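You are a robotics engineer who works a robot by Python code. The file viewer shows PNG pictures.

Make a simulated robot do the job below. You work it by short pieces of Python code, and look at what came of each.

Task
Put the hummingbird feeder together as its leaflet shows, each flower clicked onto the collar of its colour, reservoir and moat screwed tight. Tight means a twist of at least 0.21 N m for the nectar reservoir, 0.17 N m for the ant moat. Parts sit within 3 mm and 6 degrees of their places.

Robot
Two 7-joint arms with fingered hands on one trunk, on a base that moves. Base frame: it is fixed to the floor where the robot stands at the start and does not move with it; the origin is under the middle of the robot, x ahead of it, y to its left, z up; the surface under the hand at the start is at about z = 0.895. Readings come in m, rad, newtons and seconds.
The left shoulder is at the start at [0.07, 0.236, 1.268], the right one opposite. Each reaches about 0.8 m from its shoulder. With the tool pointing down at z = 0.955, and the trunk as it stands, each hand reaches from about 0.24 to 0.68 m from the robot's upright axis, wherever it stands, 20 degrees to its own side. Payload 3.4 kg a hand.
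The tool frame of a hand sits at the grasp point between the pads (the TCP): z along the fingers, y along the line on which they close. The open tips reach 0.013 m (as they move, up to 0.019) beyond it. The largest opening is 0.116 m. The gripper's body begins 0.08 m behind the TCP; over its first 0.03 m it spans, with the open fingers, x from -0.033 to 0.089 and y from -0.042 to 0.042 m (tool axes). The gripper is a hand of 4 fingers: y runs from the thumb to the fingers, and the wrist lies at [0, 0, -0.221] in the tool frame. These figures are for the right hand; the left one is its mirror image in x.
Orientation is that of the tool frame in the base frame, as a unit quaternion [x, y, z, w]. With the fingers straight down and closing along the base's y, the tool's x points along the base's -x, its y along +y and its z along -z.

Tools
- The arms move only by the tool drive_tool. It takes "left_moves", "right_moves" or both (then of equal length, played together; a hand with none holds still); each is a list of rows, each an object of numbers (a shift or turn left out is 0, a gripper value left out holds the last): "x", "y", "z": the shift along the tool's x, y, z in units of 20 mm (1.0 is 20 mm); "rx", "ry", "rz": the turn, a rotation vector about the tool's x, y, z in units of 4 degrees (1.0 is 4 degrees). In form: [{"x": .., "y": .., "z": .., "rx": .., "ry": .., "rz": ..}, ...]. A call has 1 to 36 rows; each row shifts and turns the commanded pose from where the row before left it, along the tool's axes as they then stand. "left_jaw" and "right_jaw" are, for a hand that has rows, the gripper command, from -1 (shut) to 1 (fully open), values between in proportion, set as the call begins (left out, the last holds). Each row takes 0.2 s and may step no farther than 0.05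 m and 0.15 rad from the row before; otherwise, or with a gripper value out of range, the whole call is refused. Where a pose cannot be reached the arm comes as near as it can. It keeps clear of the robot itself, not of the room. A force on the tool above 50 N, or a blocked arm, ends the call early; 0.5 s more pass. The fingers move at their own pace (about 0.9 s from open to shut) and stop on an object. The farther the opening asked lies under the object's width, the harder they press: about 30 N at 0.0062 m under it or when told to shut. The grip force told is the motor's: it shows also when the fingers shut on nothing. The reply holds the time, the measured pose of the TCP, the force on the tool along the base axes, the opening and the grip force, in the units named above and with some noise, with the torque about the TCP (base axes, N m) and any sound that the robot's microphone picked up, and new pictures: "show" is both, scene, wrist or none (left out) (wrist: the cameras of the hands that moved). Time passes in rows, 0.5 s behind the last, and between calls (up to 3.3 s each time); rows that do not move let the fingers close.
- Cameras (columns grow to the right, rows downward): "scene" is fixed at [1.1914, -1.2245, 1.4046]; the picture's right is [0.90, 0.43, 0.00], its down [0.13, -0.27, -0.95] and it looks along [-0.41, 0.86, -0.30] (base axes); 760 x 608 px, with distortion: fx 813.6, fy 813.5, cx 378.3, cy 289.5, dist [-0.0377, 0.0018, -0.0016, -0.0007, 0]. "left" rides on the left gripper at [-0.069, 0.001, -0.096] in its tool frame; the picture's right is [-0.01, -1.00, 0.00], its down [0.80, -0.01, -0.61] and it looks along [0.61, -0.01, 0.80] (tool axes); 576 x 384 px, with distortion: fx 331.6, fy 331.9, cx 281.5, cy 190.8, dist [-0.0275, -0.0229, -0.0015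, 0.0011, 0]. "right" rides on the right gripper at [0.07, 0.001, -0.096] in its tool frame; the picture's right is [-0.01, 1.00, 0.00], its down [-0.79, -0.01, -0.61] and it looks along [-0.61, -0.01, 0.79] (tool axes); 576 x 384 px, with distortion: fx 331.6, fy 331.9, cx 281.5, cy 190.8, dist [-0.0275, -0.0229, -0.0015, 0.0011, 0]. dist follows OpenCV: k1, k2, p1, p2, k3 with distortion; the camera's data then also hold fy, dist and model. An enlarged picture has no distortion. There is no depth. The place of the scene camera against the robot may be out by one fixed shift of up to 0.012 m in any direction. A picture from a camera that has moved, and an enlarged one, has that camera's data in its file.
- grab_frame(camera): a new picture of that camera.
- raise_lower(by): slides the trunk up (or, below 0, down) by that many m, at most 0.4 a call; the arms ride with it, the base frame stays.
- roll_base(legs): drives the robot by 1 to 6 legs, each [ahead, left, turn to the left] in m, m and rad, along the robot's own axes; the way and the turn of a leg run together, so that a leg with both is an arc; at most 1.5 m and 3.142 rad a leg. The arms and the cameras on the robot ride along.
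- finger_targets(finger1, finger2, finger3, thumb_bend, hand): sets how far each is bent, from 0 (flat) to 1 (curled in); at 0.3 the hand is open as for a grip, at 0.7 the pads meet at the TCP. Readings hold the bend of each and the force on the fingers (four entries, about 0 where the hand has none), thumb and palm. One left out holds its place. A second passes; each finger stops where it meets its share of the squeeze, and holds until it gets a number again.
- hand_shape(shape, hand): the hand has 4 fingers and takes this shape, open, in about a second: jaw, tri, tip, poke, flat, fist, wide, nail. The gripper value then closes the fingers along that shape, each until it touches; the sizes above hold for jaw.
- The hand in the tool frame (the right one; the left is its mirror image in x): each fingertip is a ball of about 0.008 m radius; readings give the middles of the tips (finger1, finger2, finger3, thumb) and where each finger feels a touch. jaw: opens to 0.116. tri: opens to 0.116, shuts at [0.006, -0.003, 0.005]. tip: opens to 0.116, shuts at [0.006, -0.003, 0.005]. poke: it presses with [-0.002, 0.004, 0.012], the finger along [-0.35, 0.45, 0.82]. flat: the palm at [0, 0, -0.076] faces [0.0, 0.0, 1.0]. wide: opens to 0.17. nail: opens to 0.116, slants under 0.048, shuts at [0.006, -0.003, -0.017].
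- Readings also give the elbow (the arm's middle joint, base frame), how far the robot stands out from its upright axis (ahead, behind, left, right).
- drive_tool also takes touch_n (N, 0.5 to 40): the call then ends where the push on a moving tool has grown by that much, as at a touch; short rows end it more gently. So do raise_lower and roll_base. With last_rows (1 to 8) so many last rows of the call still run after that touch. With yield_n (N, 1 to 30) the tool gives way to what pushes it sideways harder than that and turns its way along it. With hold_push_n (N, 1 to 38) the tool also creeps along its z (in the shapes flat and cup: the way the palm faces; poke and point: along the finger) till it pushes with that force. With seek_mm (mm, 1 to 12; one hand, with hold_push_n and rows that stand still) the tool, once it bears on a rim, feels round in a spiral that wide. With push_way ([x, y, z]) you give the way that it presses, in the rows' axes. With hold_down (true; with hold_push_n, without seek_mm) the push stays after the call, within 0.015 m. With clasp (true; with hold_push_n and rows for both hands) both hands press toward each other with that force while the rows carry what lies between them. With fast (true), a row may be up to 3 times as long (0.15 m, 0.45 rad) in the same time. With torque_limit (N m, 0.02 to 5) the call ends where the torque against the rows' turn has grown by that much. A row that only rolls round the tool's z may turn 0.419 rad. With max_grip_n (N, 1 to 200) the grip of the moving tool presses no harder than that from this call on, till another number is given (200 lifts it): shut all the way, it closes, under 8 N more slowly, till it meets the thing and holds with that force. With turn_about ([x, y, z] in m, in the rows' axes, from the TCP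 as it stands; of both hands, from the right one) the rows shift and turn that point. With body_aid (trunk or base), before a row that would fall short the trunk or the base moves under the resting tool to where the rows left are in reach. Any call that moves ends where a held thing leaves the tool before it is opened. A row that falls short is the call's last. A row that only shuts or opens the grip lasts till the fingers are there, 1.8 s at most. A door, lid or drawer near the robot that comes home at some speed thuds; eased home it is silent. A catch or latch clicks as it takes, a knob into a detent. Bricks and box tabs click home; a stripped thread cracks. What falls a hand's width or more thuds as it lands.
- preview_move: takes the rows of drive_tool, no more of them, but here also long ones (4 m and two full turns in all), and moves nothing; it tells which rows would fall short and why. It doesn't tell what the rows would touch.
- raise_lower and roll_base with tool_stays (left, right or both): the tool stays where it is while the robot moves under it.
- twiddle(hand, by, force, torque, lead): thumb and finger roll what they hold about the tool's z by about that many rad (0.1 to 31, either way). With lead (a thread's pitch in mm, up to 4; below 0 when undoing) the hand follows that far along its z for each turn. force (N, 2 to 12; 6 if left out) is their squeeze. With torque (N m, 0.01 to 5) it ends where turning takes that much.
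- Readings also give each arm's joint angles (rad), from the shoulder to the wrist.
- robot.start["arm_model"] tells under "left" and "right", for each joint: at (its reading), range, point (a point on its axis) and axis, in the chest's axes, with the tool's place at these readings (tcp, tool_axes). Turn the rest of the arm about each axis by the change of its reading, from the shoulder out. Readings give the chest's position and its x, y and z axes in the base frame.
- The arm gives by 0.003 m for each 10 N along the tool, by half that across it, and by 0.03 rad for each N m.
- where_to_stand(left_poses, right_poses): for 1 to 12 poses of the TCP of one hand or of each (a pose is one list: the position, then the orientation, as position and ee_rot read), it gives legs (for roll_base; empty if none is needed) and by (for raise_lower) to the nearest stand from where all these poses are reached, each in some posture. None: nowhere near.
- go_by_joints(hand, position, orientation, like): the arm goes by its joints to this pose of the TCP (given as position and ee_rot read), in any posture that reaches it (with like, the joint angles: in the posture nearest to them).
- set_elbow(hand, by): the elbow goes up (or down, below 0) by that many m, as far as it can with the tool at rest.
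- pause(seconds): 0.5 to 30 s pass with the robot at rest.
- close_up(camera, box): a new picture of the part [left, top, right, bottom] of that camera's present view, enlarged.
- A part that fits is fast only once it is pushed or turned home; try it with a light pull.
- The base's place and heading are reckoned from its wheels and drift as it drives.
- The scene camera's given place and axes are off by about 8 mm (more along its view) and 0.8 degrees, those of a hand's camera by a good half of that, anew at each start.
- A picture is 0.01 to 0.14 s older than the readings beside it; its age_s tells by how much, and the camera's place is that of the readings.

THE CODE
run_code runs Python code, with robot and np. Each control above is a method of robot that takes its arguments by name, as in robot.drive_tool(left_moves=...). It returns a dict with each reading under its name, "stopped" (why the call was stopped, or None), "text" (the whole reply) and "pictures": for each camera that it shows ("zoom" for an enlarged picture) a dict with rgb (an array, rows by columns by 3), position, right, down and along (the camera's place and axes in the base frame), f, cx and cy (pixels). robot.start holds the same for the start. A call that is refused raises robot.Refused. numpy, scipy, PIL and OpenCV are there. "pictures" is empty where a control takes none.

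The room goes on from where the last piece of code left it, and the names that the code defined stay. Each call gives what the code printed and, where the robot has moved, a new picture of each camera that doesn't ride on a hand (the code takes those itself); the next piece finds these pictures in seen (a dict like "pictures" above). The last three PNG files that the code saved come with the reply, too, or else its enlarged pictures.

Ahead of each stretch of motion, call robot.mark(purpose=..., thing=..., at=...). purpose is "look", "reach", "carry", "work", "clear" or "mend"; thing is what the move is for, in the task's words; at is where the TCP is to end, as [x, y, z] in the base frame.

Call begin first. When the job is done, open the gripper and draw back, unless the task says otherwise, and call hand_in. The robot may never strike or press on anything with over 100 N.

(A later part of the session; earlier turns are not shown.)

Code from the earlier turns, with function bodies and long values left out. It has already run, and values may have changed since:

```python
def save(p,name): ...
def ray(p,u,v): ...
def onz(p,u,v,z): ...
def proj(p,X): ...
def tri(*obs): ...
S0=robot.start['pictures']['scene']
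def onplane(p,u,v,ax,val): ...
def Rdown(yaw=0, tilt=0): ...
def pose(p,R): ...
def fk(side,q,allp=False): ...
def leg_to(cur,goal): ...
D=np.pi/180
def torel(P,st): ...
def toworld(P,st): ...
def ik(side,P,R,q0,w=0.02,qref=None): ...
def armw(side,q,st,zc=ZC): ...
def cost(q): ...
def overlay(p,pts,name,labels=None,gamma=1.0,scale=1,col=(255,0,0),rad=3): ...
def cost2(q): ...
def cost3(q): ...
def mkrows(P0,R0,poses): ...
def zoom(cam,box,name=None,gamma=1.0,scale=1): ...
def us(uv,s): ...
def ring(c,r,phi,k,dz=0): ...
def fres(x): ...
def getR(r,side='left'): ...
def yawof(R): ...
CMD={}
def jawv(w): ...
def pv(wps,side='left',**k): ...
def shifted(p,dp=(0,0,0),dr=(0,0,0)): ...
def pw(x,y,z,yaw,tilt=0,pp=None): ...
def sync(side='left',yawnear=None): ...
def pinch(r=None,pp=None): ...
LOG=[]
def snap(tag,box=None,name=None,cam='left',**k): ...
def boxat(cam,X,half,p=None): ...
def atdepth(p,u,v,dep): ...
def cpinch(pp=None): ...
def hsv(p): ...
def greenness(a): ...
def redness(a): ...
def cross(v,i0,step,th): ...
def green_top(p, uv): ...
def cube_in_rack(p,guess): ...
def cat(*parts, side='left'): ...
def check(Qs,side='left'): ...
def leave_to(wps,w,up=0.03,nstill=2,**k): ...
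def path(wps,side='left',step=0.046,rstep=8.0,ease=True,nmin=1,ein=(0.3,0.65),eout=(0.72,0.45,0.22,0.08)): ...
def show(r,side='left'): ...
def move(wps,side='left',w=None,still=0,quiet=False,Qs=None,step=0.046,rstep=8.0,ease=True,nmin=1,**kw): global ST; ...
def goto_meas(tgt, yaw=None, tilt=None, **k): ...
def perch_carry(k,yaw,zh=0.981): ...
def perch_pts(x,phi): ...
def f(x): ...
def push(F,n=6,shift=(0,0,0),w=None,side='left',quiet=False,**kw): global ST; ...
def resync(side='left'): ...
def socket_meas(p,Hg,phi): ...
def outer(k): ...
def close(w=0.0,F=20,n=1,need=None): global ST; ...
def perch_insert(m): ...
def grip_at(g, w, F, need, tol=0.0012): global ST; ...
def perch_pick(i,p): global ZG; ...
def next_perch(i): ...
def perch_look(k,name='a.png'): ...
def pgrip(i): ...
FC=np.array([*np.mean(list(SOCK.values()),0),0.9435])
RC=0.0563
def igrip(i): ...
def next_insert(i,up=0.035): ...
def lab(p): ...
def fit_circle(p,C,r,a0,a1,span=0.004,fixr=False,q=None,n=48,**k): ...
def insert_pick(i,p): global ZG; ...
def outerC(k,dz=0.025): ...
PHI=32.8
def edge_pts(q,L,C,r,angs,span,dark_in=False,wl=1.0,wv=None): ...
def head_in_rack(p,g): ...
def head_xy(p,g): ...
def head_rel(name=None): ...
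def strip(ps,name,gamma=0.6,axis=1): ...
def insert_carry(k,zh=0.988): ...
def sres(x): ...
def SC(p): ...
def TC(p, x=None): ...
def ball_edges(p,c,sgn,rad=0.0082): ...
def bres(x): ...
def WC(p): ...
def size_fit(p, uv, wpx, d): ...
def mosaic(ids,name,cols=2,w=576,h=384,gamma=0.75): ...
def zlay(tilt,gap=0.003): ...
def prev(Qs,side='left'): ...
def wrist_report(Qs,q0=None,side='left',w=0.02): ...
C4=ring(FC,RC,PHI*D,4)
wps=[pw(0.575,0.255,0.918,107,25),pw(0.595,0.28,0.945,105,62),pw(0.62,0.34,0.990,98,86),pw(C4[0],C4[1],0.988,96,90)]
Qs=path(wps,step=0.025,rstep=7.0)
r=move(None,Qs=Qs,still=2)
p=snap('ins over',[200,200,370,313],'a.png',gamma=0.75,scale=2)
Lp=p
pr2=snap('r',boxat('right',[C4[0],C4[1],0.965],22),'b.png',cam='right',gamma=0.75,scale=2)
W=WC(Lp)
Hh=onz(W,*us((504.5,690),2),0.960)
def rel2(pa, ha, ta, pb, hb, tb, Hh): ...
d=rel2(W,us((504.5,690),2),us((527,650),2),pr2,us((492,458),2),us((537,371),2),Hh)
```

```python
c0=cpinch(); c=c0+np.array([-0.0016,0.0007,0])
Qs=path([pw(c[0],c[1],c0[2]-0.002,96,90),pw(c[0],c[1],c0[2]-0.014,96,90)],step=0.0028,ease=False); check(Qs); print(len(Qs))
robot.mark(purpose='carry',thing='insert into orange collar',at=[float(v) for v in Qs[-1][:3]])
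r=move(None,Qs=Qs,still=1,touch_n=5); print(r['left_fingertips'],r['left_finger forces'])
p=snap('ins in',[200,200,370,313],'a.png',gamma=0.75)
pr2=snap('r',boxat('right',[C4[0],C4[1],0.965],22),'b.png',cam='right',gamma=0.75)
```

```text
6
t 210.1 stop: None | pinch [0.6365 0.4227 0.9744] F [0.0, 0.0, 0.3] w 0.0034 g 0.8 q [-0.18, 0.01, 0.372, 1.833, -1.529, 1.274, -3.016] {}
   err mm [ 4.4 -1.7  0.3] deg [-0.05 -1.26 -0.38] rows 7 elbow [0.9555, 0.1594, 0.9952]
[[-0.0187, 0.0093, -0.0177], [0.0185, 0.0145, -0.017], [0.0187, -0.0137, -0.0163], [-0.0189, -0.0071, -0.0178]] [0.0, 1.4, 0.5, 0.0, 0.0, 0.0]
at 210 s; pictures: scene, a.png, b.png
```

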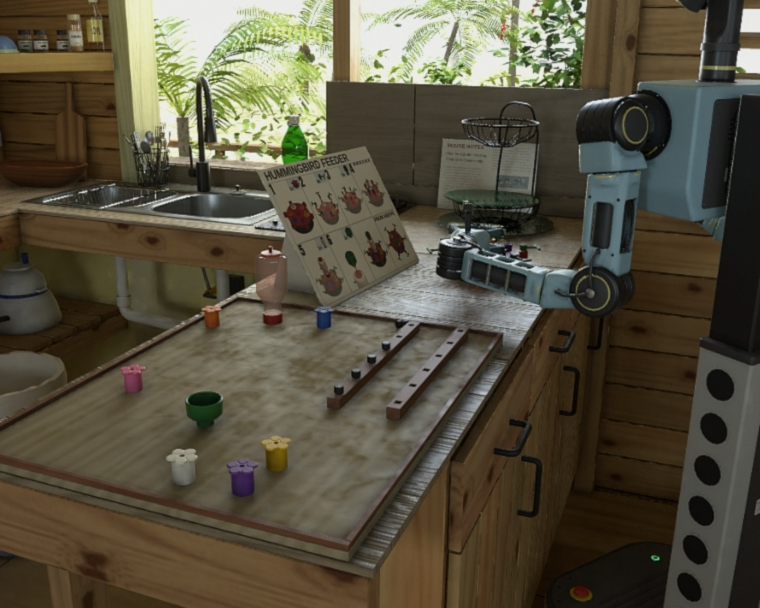

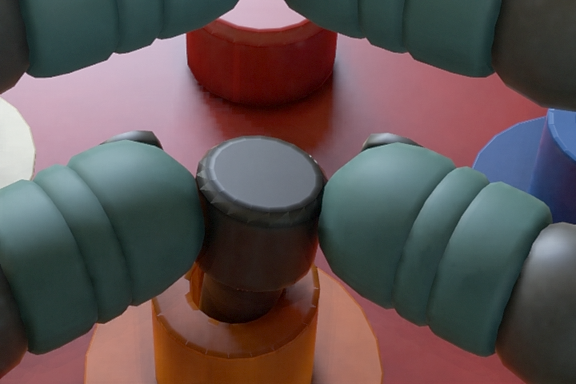

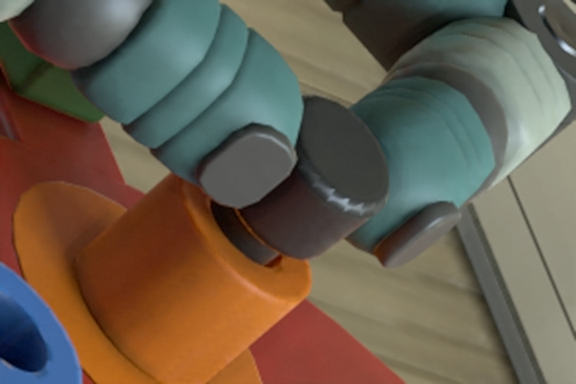

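```python
c=cpinch()
Qs=cat(('still',3),([pw(c[0],c[1]-0.004,c[2]+0.016,97,88)],dict(step=0.008,ease=False))); print(prev(Qs)[:150])
robot.mark(purpose='clear',thing='insert in orange collar',at=[float(v) for v in Qs[-1][:3]])
r=move(None,Qs=Qs,w=0.028,still=1)
p=snap('ins done',[200,230,370,343],'a.png',gamma=0.75)
pr2=snap('r',boxat('right',[C4[0],C4[1],0.965],22),'b.png',cam='right',gamma=0.75)
```

```text
every row is in reach
left fingertips at the last pose, as now bent (base frame): [[0.627, 0.419, 1.028], [0.623, 0.418, 0.99], [0.65, 0.421, 0.991], 
t 212.2 stop: None | pinch [0.6374 0.4191 0.9913] F [0.0, -0.6, 0.5] w 0.0282 g 0.2 q [-0.199, 0.033, 0.368, 1.92, -1.576, 1.253, -2.92] {}
   err mm [ 5.3 -1.1  1. ] deg [-0.61 -1.47 -0.5 ] rows 6 elbow [0.9603, 0.1523, 0.993]
at 212 s; pictures: scene, a.png, b.png
```

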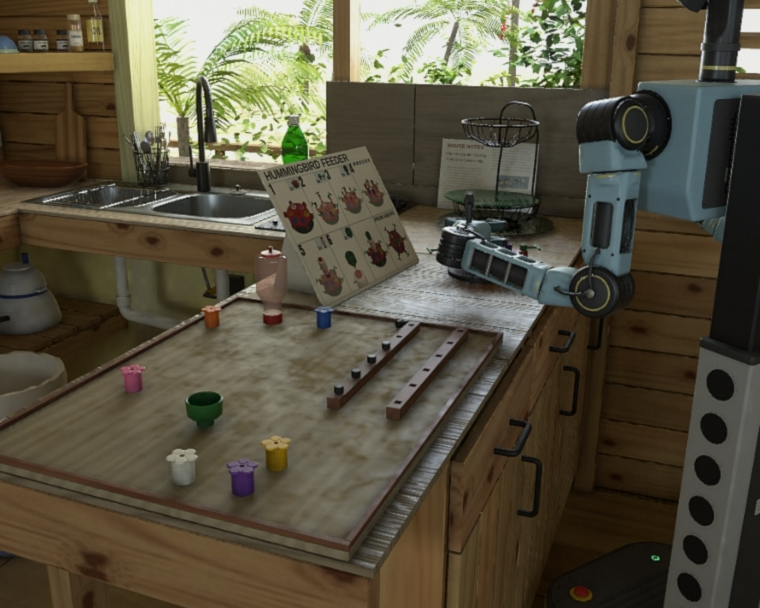

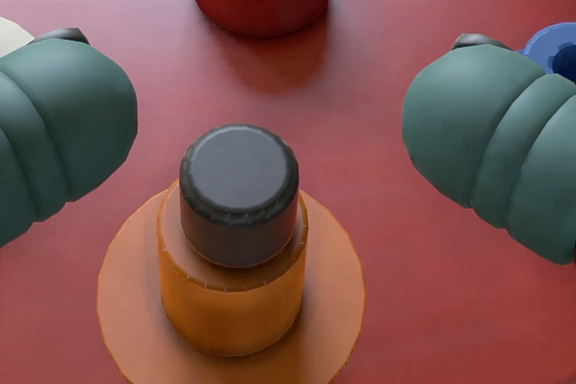

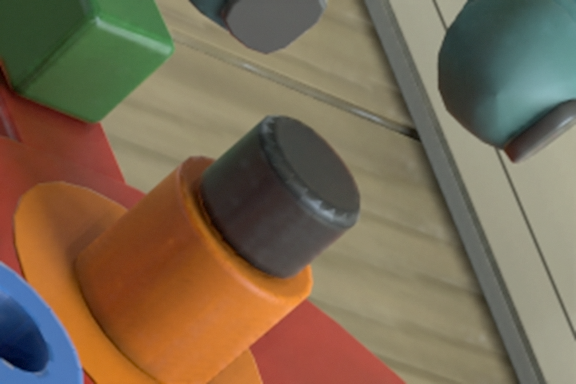

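```python
for name,wps in {
 'a':[pw(0.632,0.36,1.01,105,70),pw(0.625,0.22,1.0,150,25),pw(0.625,0.07,0.975,210,10),pw(0.626,0.031,0.945,230,9)],
 'b':[pw(0.632,0.36,1.01,100,60),pw(0.625,0.26,1.01,120,15),pw(0.625,0.09,0.98,200,9),pw(0.626,0.031,0.945,230,9)],
 'c':[pw(0.632,0.36,1.01,120,75),pw(0.625,0.22,1.0,175,40),pw(0.625,0.07,0.975,220,14),pw(0.626,0.031,0.945,230,9)]}.items():
    Qs=path(wps); print(name,len(Qs),prev(Qs).split('\n')[0][:170])
ps=snap('s',boxat('scene',[0.635,0.035,0.915],18,SC(S0)),'a.png',cam='scene',gamma=0.7)
```

```text
a 25 every row is in reach
b 28 every row is in reach
c 23 left hand would fall short: row 8, 9, 10 (row 8: joint 4 at its end (1 is at the shoulder); short by 0.018 m and 0.14 rad; another posture of the arm reaches the last pos
at 212 s; pictures: scene, a.png
```

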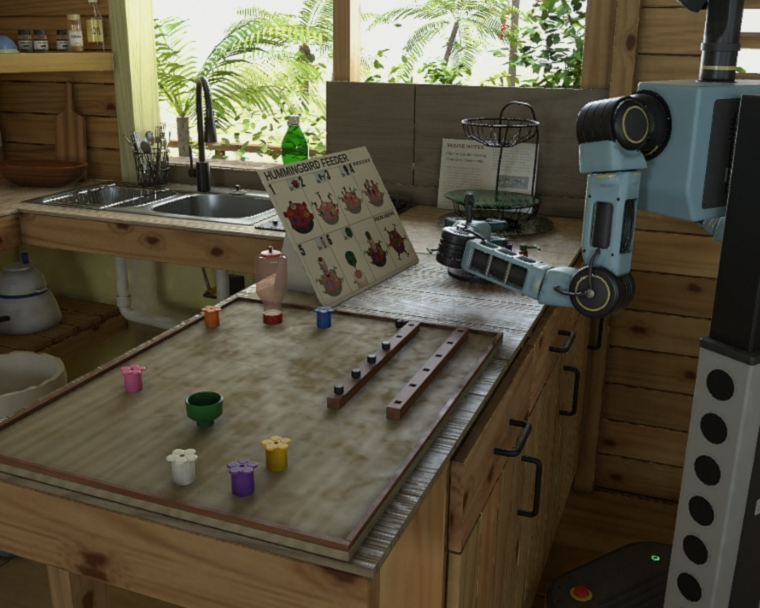

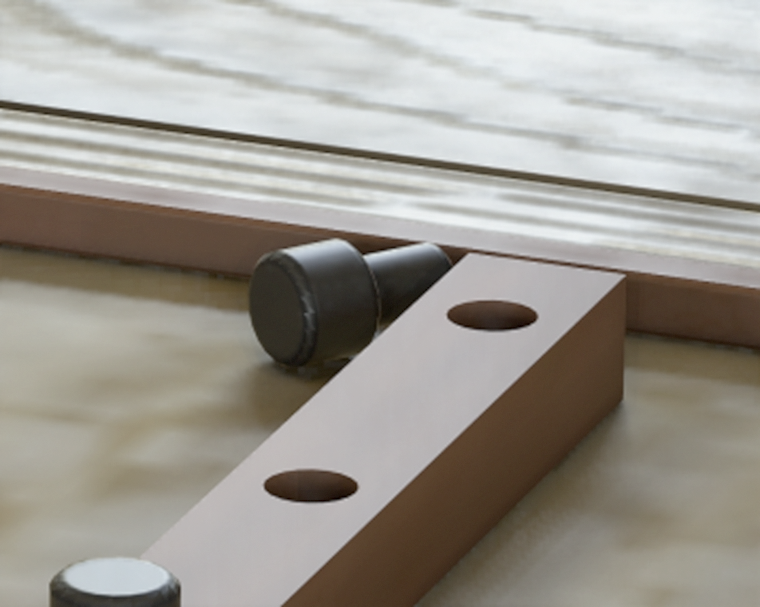

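```python
wps=[pw(0.632,0.36,1.01,105,70),pw(0.625,0.22,1.0,150,25),pw(0.625,0.07,0.975,210,10),pw(0.627,0.033,0.945,230,9)]
Qs=path(wps); check(Qs)
robot.mark(purpose='mend',thing='fallen insert',at=[float(v) for v in Qs[-1][:3]])
r=move(None,Qs=Qs,w=0.003,still=2); print(r['left_fingertips'])
p=snap('fallen1',[170,110,400,263],'a.png',gamma=0.7,scale=2); Lp=p
ps=snap('s',boxat('scene',[0.63,0.035,0.925],22,SC(S0)),'b.png',cam='scene',gamma=0.7)
```

```text
t 218.6 stop: None | pinch [0.6314 0.0308 0.9483] F [0.3, 0.1, -0.3] w 0.0061 g 0.6 q [-0.681, 0.737, 0.813, 2.016, -2.306, 1.738, -0.375] {'left_mean force': [0.02, -0.01, 0.0]}
   err mm [ 4.6 -2.2  3.1] deg [-0.28 -1.29 -0.22] rows 27 elbow [0.9278, -0.0377, 1.109]
[[-0.0183, 0.0112, -0.0173], [0.0187, 0.0096, -0.0174], [0.0189, -0.0115, -0.018], [-0.019, -0.0102, -0.0161]]
at 219 s; pictures: scene, a.png, b.png
```

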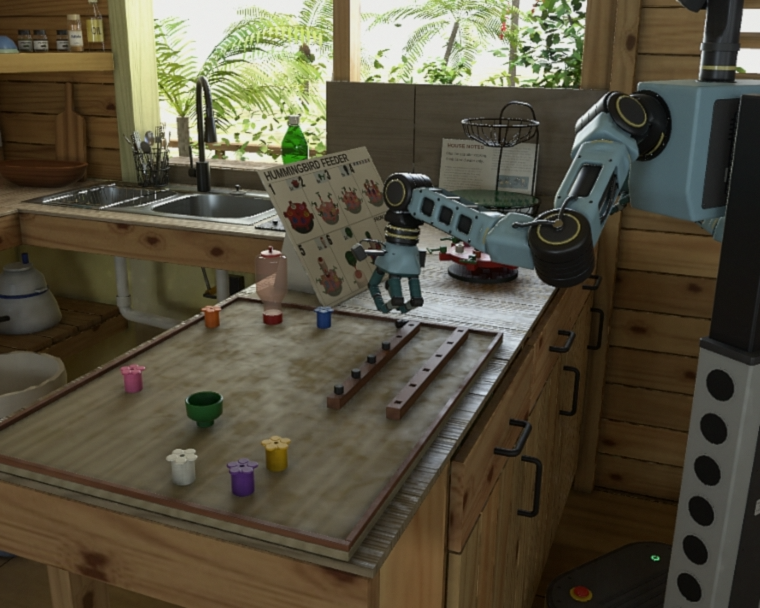

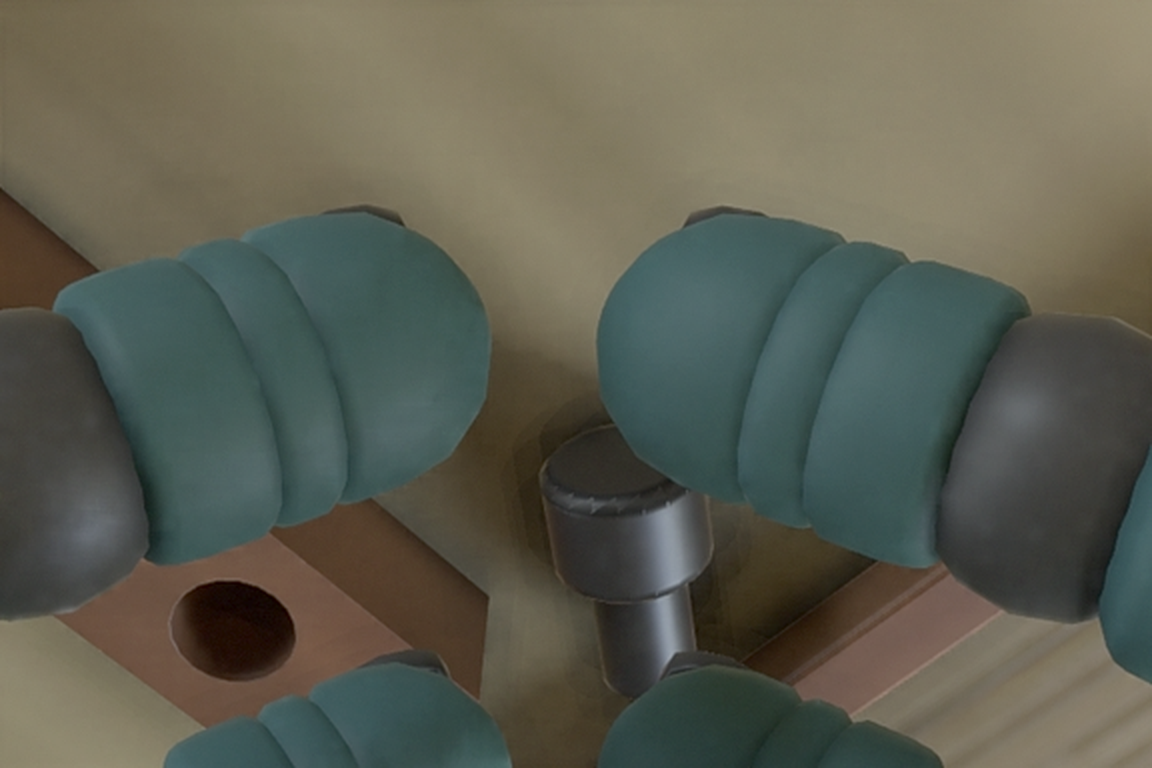

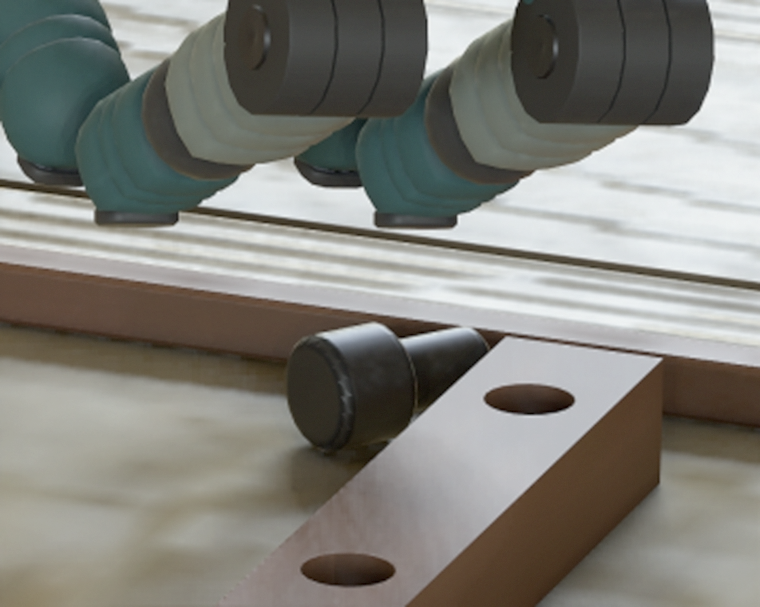

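```python
sync('left',230); print(CMD['left']['yaw'],CMD['left']['tilt'])
W=WC(Lp)
A=onz(W,*us((617,470),2),0.912); B=onz(W,*us((648,665),2),0.912); print(A,B,np.linalg.norm(A-B),np.arctan2(*(A-B)[[1,0]])/D)
print('corner',onz(W,*us((488,598),2),0.905),'side',onz(W,*us((0,188),2),0.905),'hole',onz(W,*us((232,630),2),0.9235),'edge',onz(W,*us((412,648),2),0.9235),onz(W,*us((272,535),2),0.9235))
print('rim',onz(W,*us((745,657),2),0.905),onz(W,*us((872,562),2),0.905))
print('dia',np.linalg.norm(onz(W,*us((548,545),2),0.912)-onz(W,*us((711,520),2),0.912)))
```

```text
229.77254581511104 8.379880085940327
[0.6249 0.0312 0.912 ] [0.6364 0.0503 0.912 ] 0.022287244624294798 -121.09690454192202
corner [0.6469 0.0383 0.905 ] side [ 0.6511 -0.0215  0.905 ] hole [0.6567 0.0173 0.9235] edge [0.6458 0.0286 0.9235] [0.6469 0.0124 0.9235]
rim [0.6314 0.0601 0.905 ] [0.6149 0.0585 0.905 ]
dia 0.015155312127050128
at 219 s; pictures: none, as the robot has not moved
```

```python
p=snap('l',None,'a.png'); Lf=p
ps=snap('s',boxat('scene',[0.51,-0.02,0.925],25,SC(S0)),'b.png',cam='scene',gamma=0.8)
```

```text
at 219 s; pictures: a.png, b.png
```

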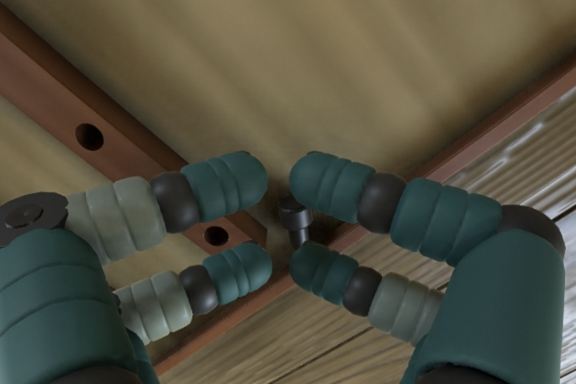

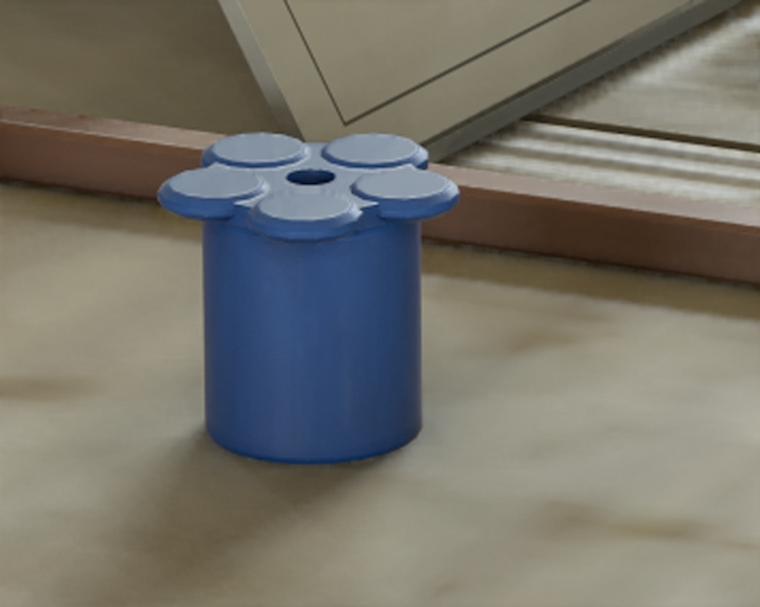

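```python
Sp=SC(LOG[-1])
b=onz(Sp,314,424,0.905); print(b, 'dia',np.linalg.norm(onz(Sp,205,424,0.905)-onz(Sp,423,424,0.905)))
o,d=ray(Sp,311,177); t=np.dot(b[:2]-o[:2],d[:2])/np.dot(d[:2],d[:2]); print(o+t*d)
# check with the rack hole
Sq=SC(LOG[-3]); print(onz(Sq,529,399,0.9235))
```

```text
[ 0.4965 -0.0134  0.905 ] dia 0.02681178020833073
[ 0.4967 -0.0133  0.9371]
[0.658  0.0162 0.9235]
at 219 s; pictures: none, as the robot has not moved
```

```python
Hc=np.array([0.6277,0.0359])
Qs=path([pw(*Hc,0.932,229,9),pw(*Hc,0.9255,229,9)],step=0.006,ease=False); check(Qs)
robot.mark(purpose='mend',thing='fallen insert',at=[float(v) for v in Qs[-1][:3]])
r=move(None,Qs=Qs,w=0.0,still=2,touch_n=4); print(r['left_fingertips'],r['left_finger forces'])
p=snap('fallen1',[210,180,360,280],'a.png',gamma=0.7)
ps=snap('s',boxat('scene',[0.63,0.035,0.92],18,SC(S0)),'b.png',cam='scene',gamma=0.7)
```

```text
t 220.4 stop: stopped in row 7 (left hand): the force on the tool changed by as much | pinch [0.627  0.0359 0.9299] F [0.2, 0.5, 0.7] w 0.0001 g 0.8 q [-0.675, 0.73, 0.754, 1.993, -2.337, 1.669, -0.37] {'left_mean force': [-0.16, 0.05, 5.7]}
   err mm [-0.6 -0.1  4.4] deg [-0.07 -0.21  0.19] rows 7 elbow [0.9292, -0.0395, 1.1102]
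[[-0.018, 0.0066, -0.0172], [0.0189, 0.0064, -0.0164], [0.0185, -0.0072, -0.0177], [-0.019, -0.006, -0.017]] [0.0, 0.0, 0.1, 0.0, 0.1, 0.1]
at 220 s; pictures: scene, a.png, b.png
```

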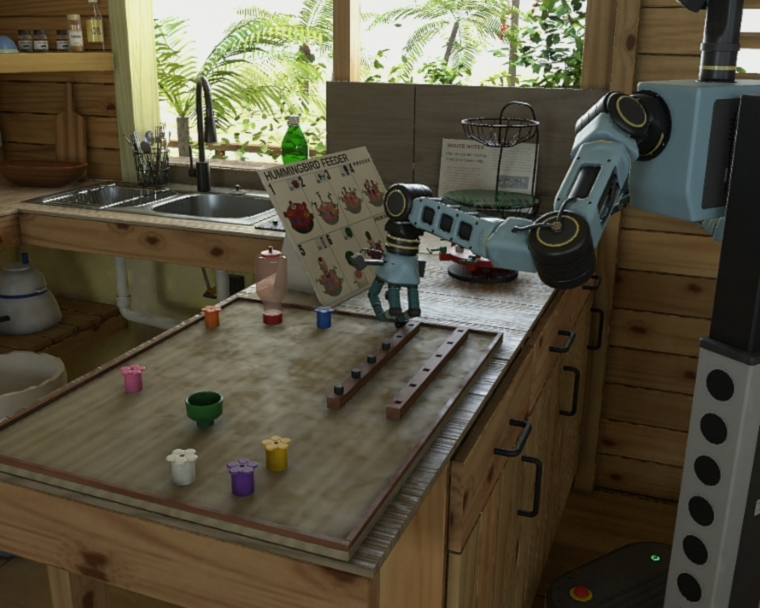

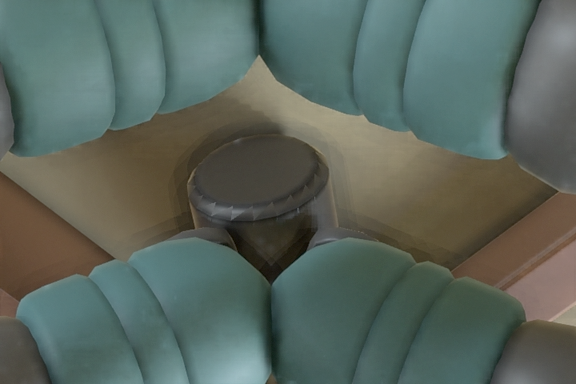

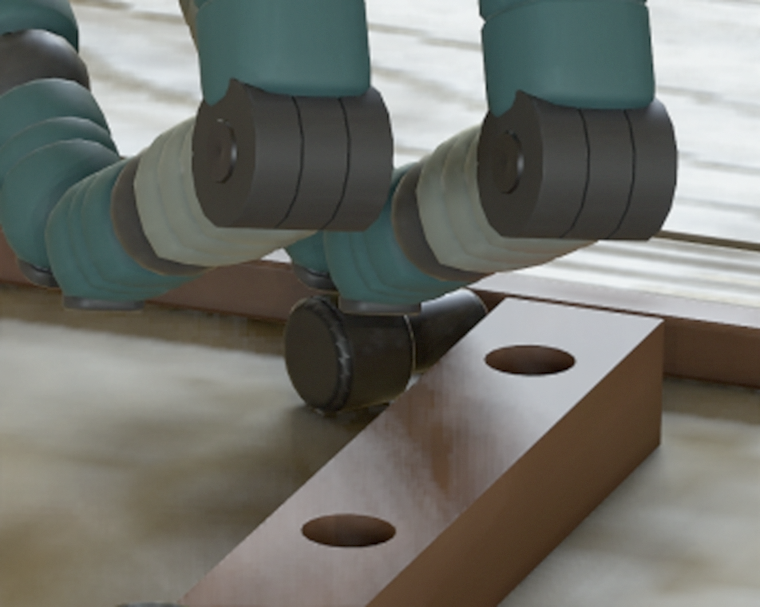

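```python
sync('left',229)
c=CMD['left']; dv=np.array([np.cos(236*D),np.sin(236*D),0])*0.044
fr=np.array([0.06,0.16,0.28,0.40,0.52,0.64,0.76,0.87,0.95,1.0])
rows=[{}]*4+mkrows(c['P'],c['R'],[(c['P']+dv*f,c['R']) for f in fr])+[{}]
robot.mark(purpose='mend',thing='fallen insert',at=[float(v) for v in c['P']+dv])
r=robot.drive_tool(left_moves=rows,hold_push_n=2,push_way=[float(v) for v in c['R'].inv().apply([0,0,-1])]); ST=r; show(r); print(r['left_finger forces'])
sync('left',229)
p=snap('dragged',[180,160,390,300],'a.png',gamma=0.7); Lp=p
ps=snap('s',boxat('scene',[0.615,0.02,0.92],25,SC(S0)),'b.png',cam='scene',gamma=0.7)
```

```text
t 223.6 stop: None | pinch [0.6032 0.0009 0.9291] F [-0.2, 1.2, 2.3] w 0.0001 g 1.3 q [-0.648, 0.791, 0.787, 1.829, -2.299, 1.623, -0.475] {}
[0.0, 2.4, 2.4, 0.0, 0.0, 0.1]
at 224 s; pictures: scene, a.png, b.png
```

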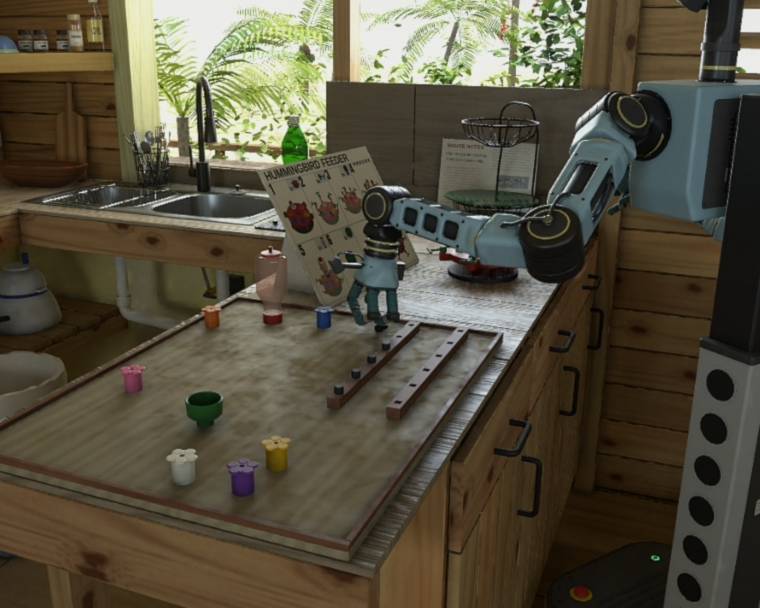

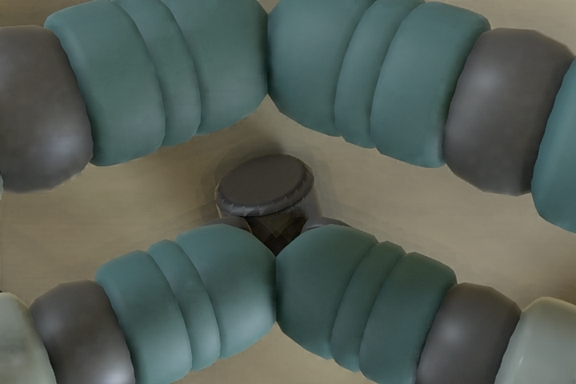

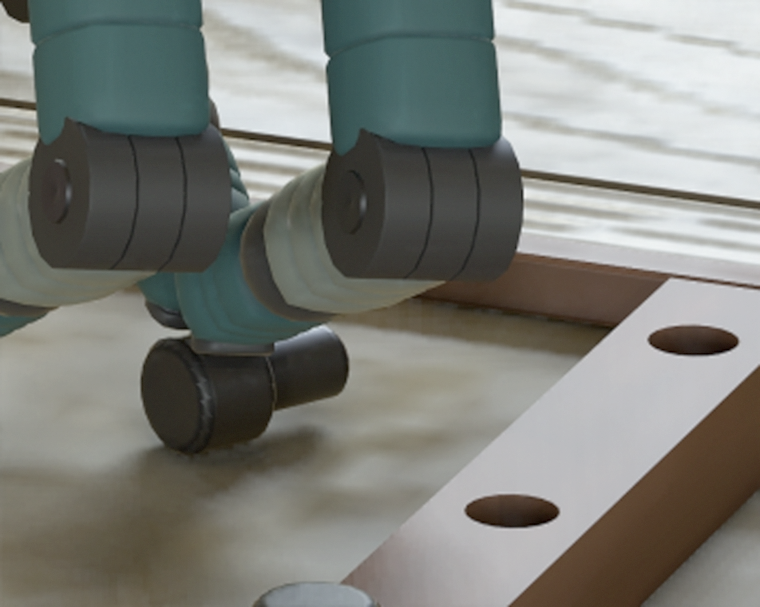

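```python
c=cpinch()
robot.mark(purpose='mend',thing='fallen insert',at=[0.603,0.0,0.92])
Qs=path([pw(c[0],c[1],c[2]+0.003,229,9),pw(c[0],c[1],c[2]+0.004,232,8)],step=0.004,ease=False)
r=move(None,Qs=Qs,quiet=True)
r=move([pw(c[0],c[1],c[2]+0.003,237,6)],w=0.024,still=2)
p=snap('lying1',[200,170,360,277],'a.png',gamma=0.75,scale=2); Lp=p
ps=snap('s',boxat('scene',[0.605,0.0,0.92],22,SC(S0)),'b.png',cam='scene',gamma=0.7)
```

```text
t 225.4 stop: None | pinch [0.6032 0.0011 0.9322] F [-0.1, -0.9, 0.6] w 0.0228 g 0.0 q [-0.609, 0.789, 0.796, 1.794, -2.271, 1.674, -0.375] {'left_mean force': [-0.05, 0.36, 0.11]}
   err mm [-0.   0.2  0.1] deg [0.1  0.06 0.18] rows 3 elbow [0.9067, -0.0391, 1.1115]
at 225 s; pictures: scene, a.png, b.png
```

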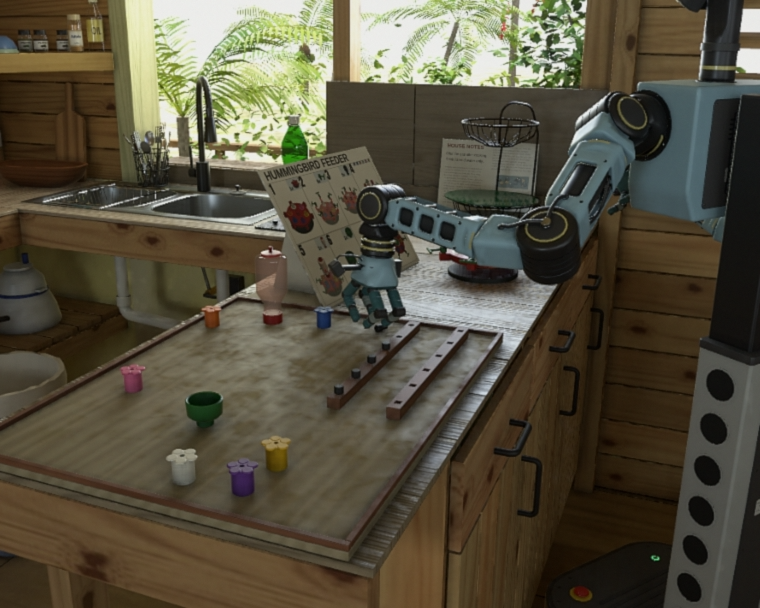

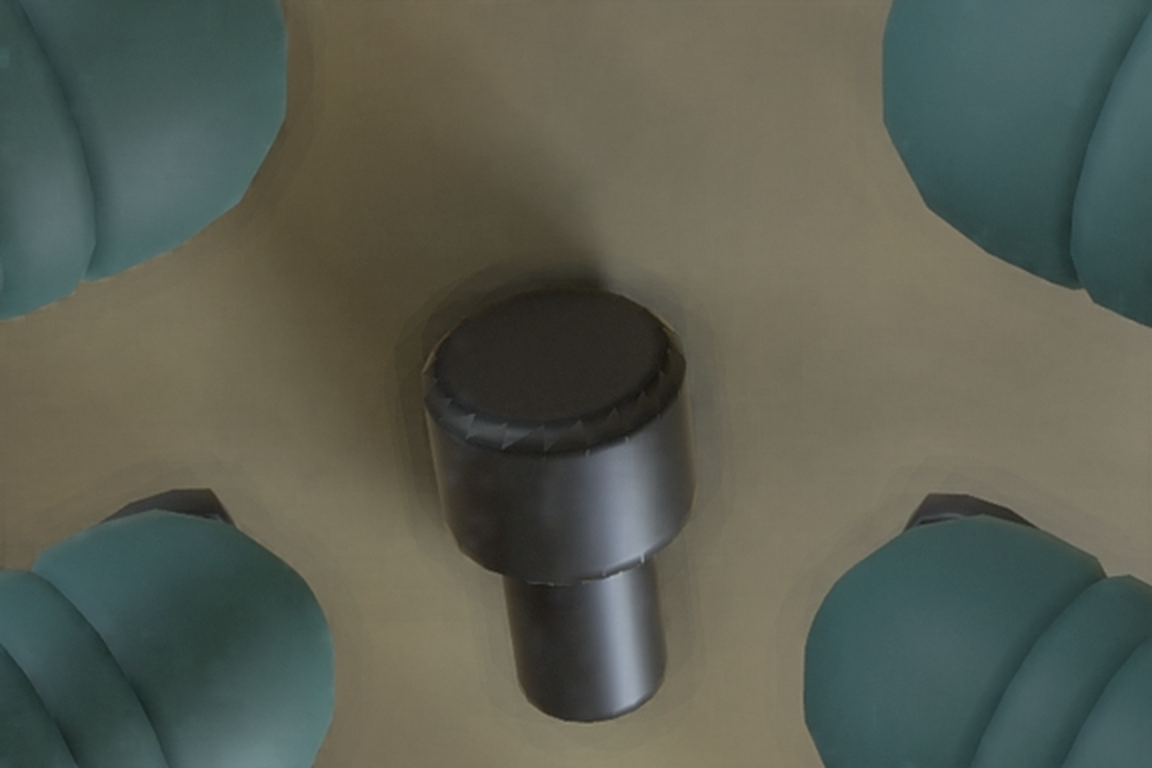

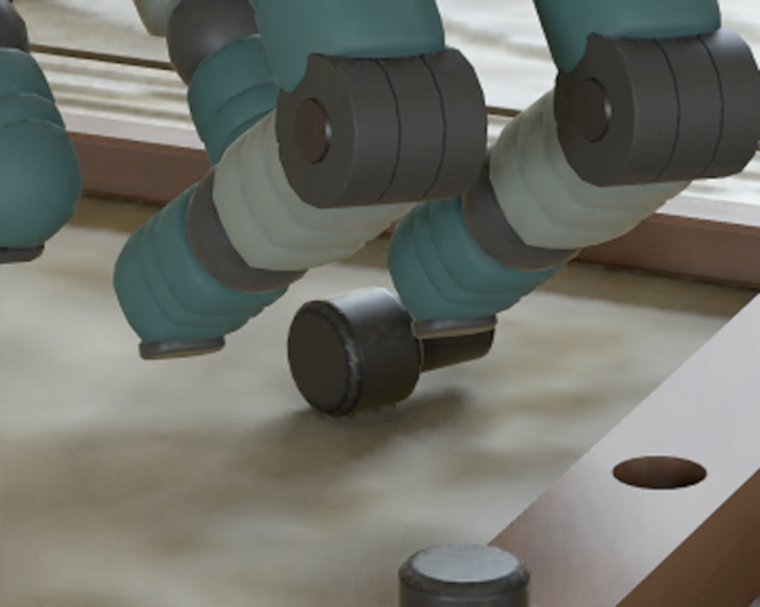

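```python
W=WC(Lp); A=onz(W,*us((552,362),2),0.9135); B=onz(W,*us((590,675),2),0.9135); az=np.arctan2(*(A-B)[[1,0]])/D%360; print(A,B,np.linalg.norm(A-B),az)
Hc=A+(B-A)/np.linalg.norm(B-A)*0.0048; print(Hc)
tgt=np.array([Hc[0],Hc[1],0.9150]); c=cpinch()+tgt-pinch(); c0=cpinch(); Y=min(az,243)
Qs=path([pw(c[0],c[1],c0[2]-0.006,Y,6),pw(*c,Y,6)],step=0.0045,ease=False); print(len(Qs)); check(Qs)
r=move(None,Qs=Qs,still=2,touch_n=5); print(r['left_finger forces'])
p=snap('lying',[220,210,340,290],'a.png',gamma=0.75)
ps=snap('s',boxat('scene',pinch(),22,SC(S0)),'b.png',cam='scene',gamma=0.75)
```

```text
[ 0.6007 -0.0048  0.9135] [0.6116 0.0164 0.9135] 0.023812597094053315 242.71463209975056
[ 0.6029 -0.0005  0.9135]
5
t 227.3 stop: stopped in row 7 (left hand): the force on the tool changed by as much | pinch [ 0.6031 -0.0023  0.9165] F [-0.1, -0.9, 1.3] w 0.0237 g 0.0 q [-0.59, 0.775, 0.764, 1.754, -2.295, 1.653, -0.295] {'left_mean force': [-1.17, -1.35, 4.3]}
   err mm [ 0.2 -1.5  1.5] deg [ 0.12 -0.15  0.08] rows 7 elbow [0.9079, -0.0343, 1.1048]
[0.1, 0.6, 0.6, 0.0, 0.0, 0.0]
at 227 s; pictures: scene, a.png, b.png
```

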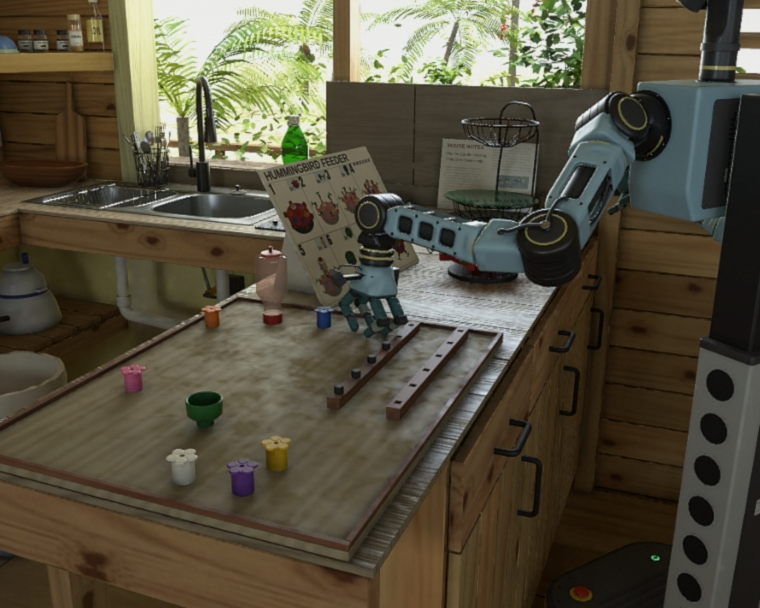

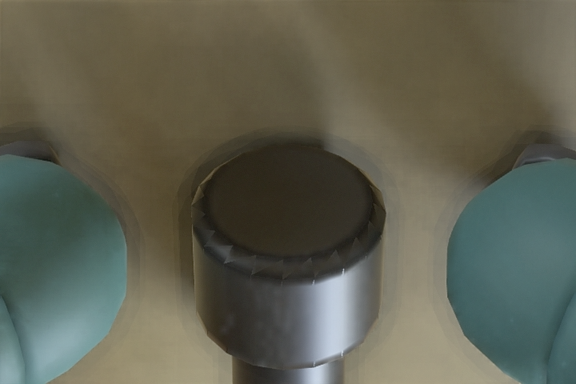

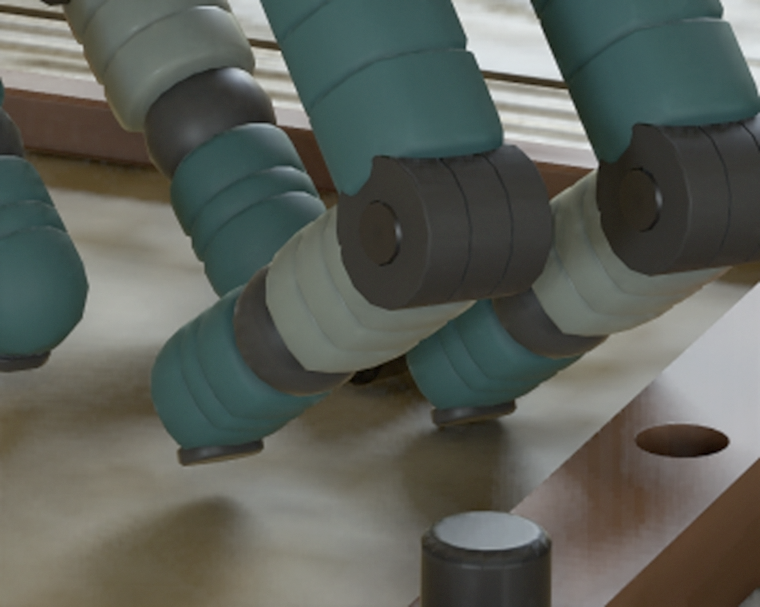

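```python
sync('left',242)
r=close(0.0,1,n=1,need=0.3)
i1=len(LOG)
p=snap('lying grip',[220,210,340,290])
ff=r['left_finger forces']
if min(ff[1],ff[2])>0.5 and 0.024<r['left_fingertips'][1][1]-r['left_fingertips'][2][1]<0.030:
    c=cpinch(); r=move([pw(c[0],c[1],c[2]+0.005,242,6)],still=2); print(r['left_fingertips'],r['left_finger forces'])
p=snap('lying lift',[220,210,340,290])
mosaic([i1,i1+1],'a.png')
C5=ring(FC,RC,PHI*D,5); print(C5)
for Ym,Ye in [(215,190),(205,180),(220,195),(230,200),(190,170),(150,125),(130,115)]:
    wps=[pw(0.603,0.005,0.945,240,8),pw(0.60,0.14,0.97,(240+Ym)/2,20),pw(0.62,0.31,1.005,Ym,55),pw(0.665,0.42,1.005,Ye,84),pw(C5[0],C5[1],0.990,Ye,90)]
    Qs=path(wps,step=0.03,rstep=7.0); print(Ym,Ye,len(Qs),prev(Qs).split('\n')[0][:170])
```

```text
t 228.7 stop: None | pinch [ 0.6028 -0.002   0.9164] F [0.6, 0.1, 0.7] w 0.0046 g 1.1 q [-0.588, 0.777, 0.763, 1.754, -2.297, 1.651, -0.293] {'left_mean force': [0.04, -0.1, 1.23]}
   tips [[-0.0191, 0.0079, -0.0181], [0.0189, 0.0144, -0.017], [0.0198, -0.014, -0.0185], [-0.0188, -0.0078, -0.0176]] [0.0, 1.9, 1.9, 0.1, 0.0, 0.1]
t 229.4 stop: None | pinch [ 0.6028 -0.0025  0.9228] F [-0.1, 0.0, 0.1] w 0.0045 g 1.5 q [-0.599, 0.777, 0.778, 1.77, -2.293, 1.658, -0.302] {'left_mean force': [0.38, 0.05, 0.35]}
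   err mm [-0.3 -0.3  1.3] deg [-0.07  0.12  0.22] rows 3 elbow [0.9075, -0.036, 1.1089]
[[-0.0191, 0.0079, -0.0181], [0.0189, 0.0144, -0.017], [0.0191, -0.0145, -0.0173], [-0.0188, -0.0078, -0.0176]] [0.1, 1.6, 1.5, 0.0, 0.0, 0.0]
[0.6807 0.4542 0.9435]
215 190 23 left hand would fall short: row 20, 21 (row 20: joint 3, 6 at its end (1 is at the shoulder); short by 0.01 m and 0.035 rad; another posture of the arm reaches the last p
205 180 23 left hand would fall short: row 19, 20, 22 (row 19: joint 3, 6 at its end (1 is at the shoulder); short by 0.015 m and 0.07 rad; another posture of the arm reaches the la
220 195 23 left hand would fall short: row 21 (row 21: joint 3, 6 at its end (1 is at the shoulder); short by 0.012 m and 0.052 rad; another posture of the arm reaches the last pose
230 200 23 left hand would fall short: row 21 (row 21: joint 3, 6 at its end (1 is at the shoulder); short by 0.012 m and 0.035 rad; another posture of the arm reaches the last pose
190 170 23 left hand would fall short: row 19, 20, 21 (row 19: joint 3, 5, 6 at its end (1 is at the shoulder); short by 0.026 m and 0.105 rad; another posture of the arm reaches th
150 125 27 left hand would fall short: row 17, 18 (row 17: joint 4, 5 at its end (1 is at the shoulder); short by 0.019 m and 0.105 rad; another posture of the arm reaches the last 
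130 115 29 every row is in reach
at 229 s; pictures: scene, a.png
```

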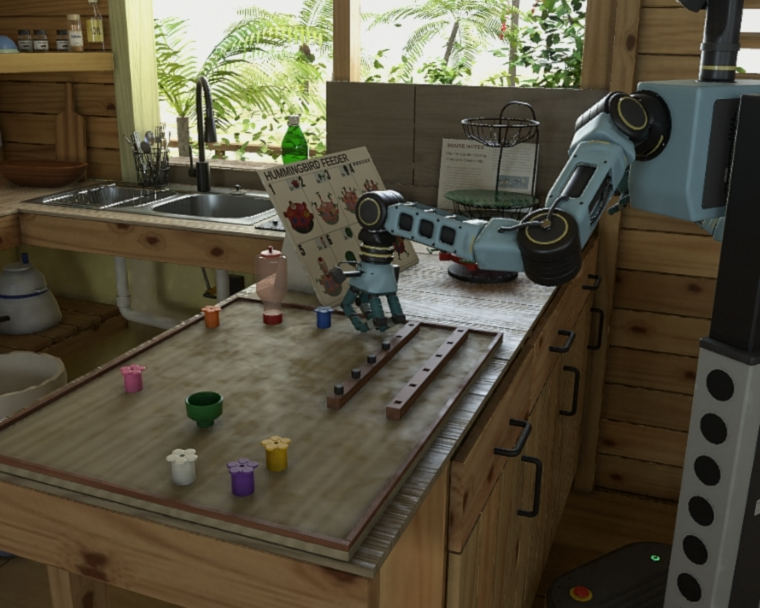

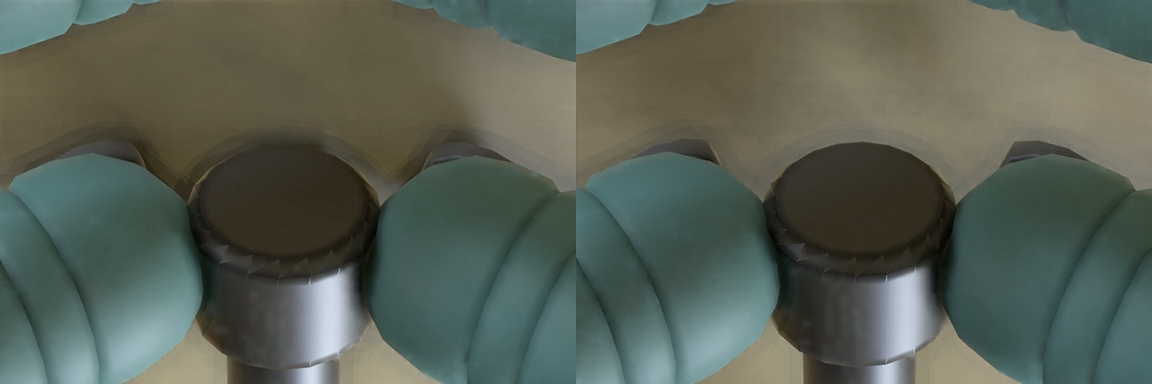

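```python
ok=[]
for Ye in [120,125,130,140,150]:
  for Ym,Tm,Y2,T2 in [(130,55,Ye,84),(120,55,115,88),(110,50,110,88),(140,30,120,75),(125,30,Ye,75)]:
    wps=[pw(0.603,0.005,0.945,240,8),pw(0.60,0.14,0.97,(240+Ym)/2,15),pw(0.63,0.31,1.005,Ym,Tm),pw(0.675,0.42,1.008,Y2,T2),pw(C5[0],C5[1],0.995,Ye,90),pw(C5[0],C5[1],0.974,Ye,90)]
    Qs=path(wps,step=0.035,rstep=8.0); t=prev(Qs).split('\n')[0]; print(Ye,Ym,Tm,Y2,T2,len(Qs),t[:130])
```

```text
120 130 55 120 84 26 every row is in reach
120 120 55 115 88 28 every row is in reach
120 110 50 110 88 29 left hand would fall short: row 28 (row 28: joint 7 at its end (1 is at the shoulder); short by 0.007 m and 0.0 rad; another postu
120 140 30 120 75 27 every row is in reach
120 125 30 120 75 28 every row is in reach
125 130 55 125 84 26 every row is in reach
125 120 55 115 88 28 every row is in reach
125 110 50 110 88 30 every row is in reach
125 140 30 120 75 27 every row is in reach
125 125 30 125 75 28 every row is in reach
130 130 55 130 84 26 every row is in reach
130 120 55 115 88 29 every row is in reach
130 110 50 110 88 31 every row is in reach
130 140 30 120 75 27 every row is in reach
130 125 30 130 75 28 every row is in reach
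140 130 55 140 84 26 every row is in reach
140 120 55 115 88 30 every row is in reach
140 110 50 110 88 32 every row is in reach
140 140 30 120 75 28 every row is in reach
140 125 30 140 75 28 left hand would fall short: row 20, 21, 22 (row 20: joint 4 at its end (1 is at the shoulder); short by 0.006 m and 0.052 rad; ano
150 130 55 150 84 27 left hand would fall short: row 22, 23, 24 (row 22: the arm would meet the robot's body; short by 0.02 m and 0.122 rad; another po
150 120 55 115 88 31 every row is in reach
150 110 50 110 88 33 every row is in reach
150 140 30 120 75 29 left hand would fall short: row 26 (row 26: the arm would meet the robot's body; short by 0.003 m and 0.105 rad; another posture o
150 125 30 150 75 29 left hand would fall short: row 21, 22, 23, 24, 25, 26, 27 (row 21: joint 4 at its end (1 is at the shoulder); short by 0.012 m an
at 229 s; pictures: scene
```

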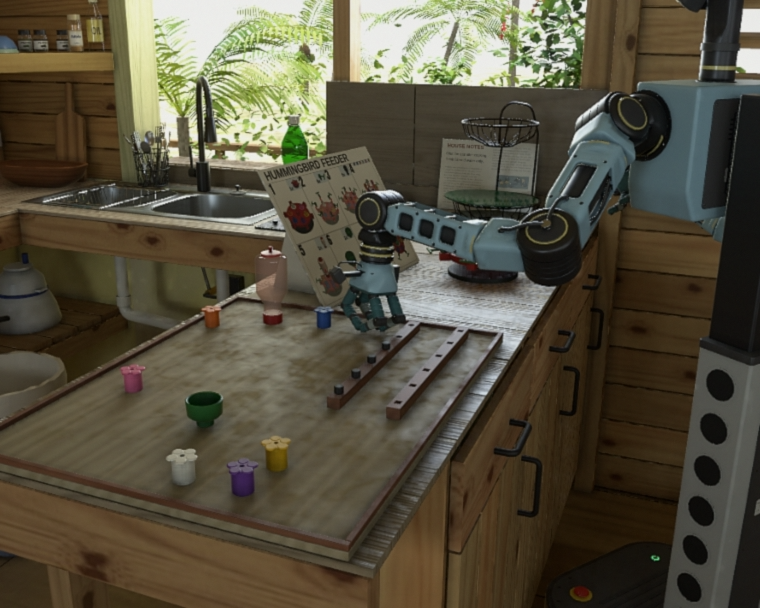

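```python
wps=[pw(0.603,0.005,0.945,240,8),pw(0.60,0.14,0.965,185,15),pw(0.63,0.31,1.0,130,55),pw(0.675,0.42,1.003,133,84),pw(C5[0],C5[1],0.989,134,90)]
Qs=path(wps,step=0.03,rstep=7.5); print(len(Qs)); check(Qs)
robot.mark(purpose='carry',thing='insert to blue collar',at=[float(v) for v in Qs[-1][:3]])
r=move(None,Qs=Qs,still=3); print(r['left_fingertips'],r['left_finger forces'])
p=snap('ins over',[200,220,370,333],'a.png',gamma=0.75,scale=2); Lp=p
pr2=snap('r',boxat('right',[C5[0],C5[1],0.967],26),'b.png',cam='right',gamma=0.75,scale=2)
```

```text
27
t 236.2 stop: None | pinch [0.6789 0.4552 0.9881] F [-0.4, 0.6, 0.1] w 0.0045 g 0.6 q [-0.59, 0.126, -0.19, 2.206, -2.653, 0.035, -2.066] {'left_mean force': [0.04, -0.01, -0.18]}
   err mm [-1.9  0.9 -0.9] deg [-0.04  0.11  0.31] rows 30 elbow [1.0388, 0.0905, 1.0252]
[[-0.0191, 0.0079, -0.0181], [0.0189, 0.0144, -0.017], [0.0191, -0.0145, -0.0173], [-0.0188, -0.0078, -0.0176]] [0.1, 1.3, 1.2, 0.0, 0.1, 0.0]
at 236 s; pictures: scene, a.png, b.png
```

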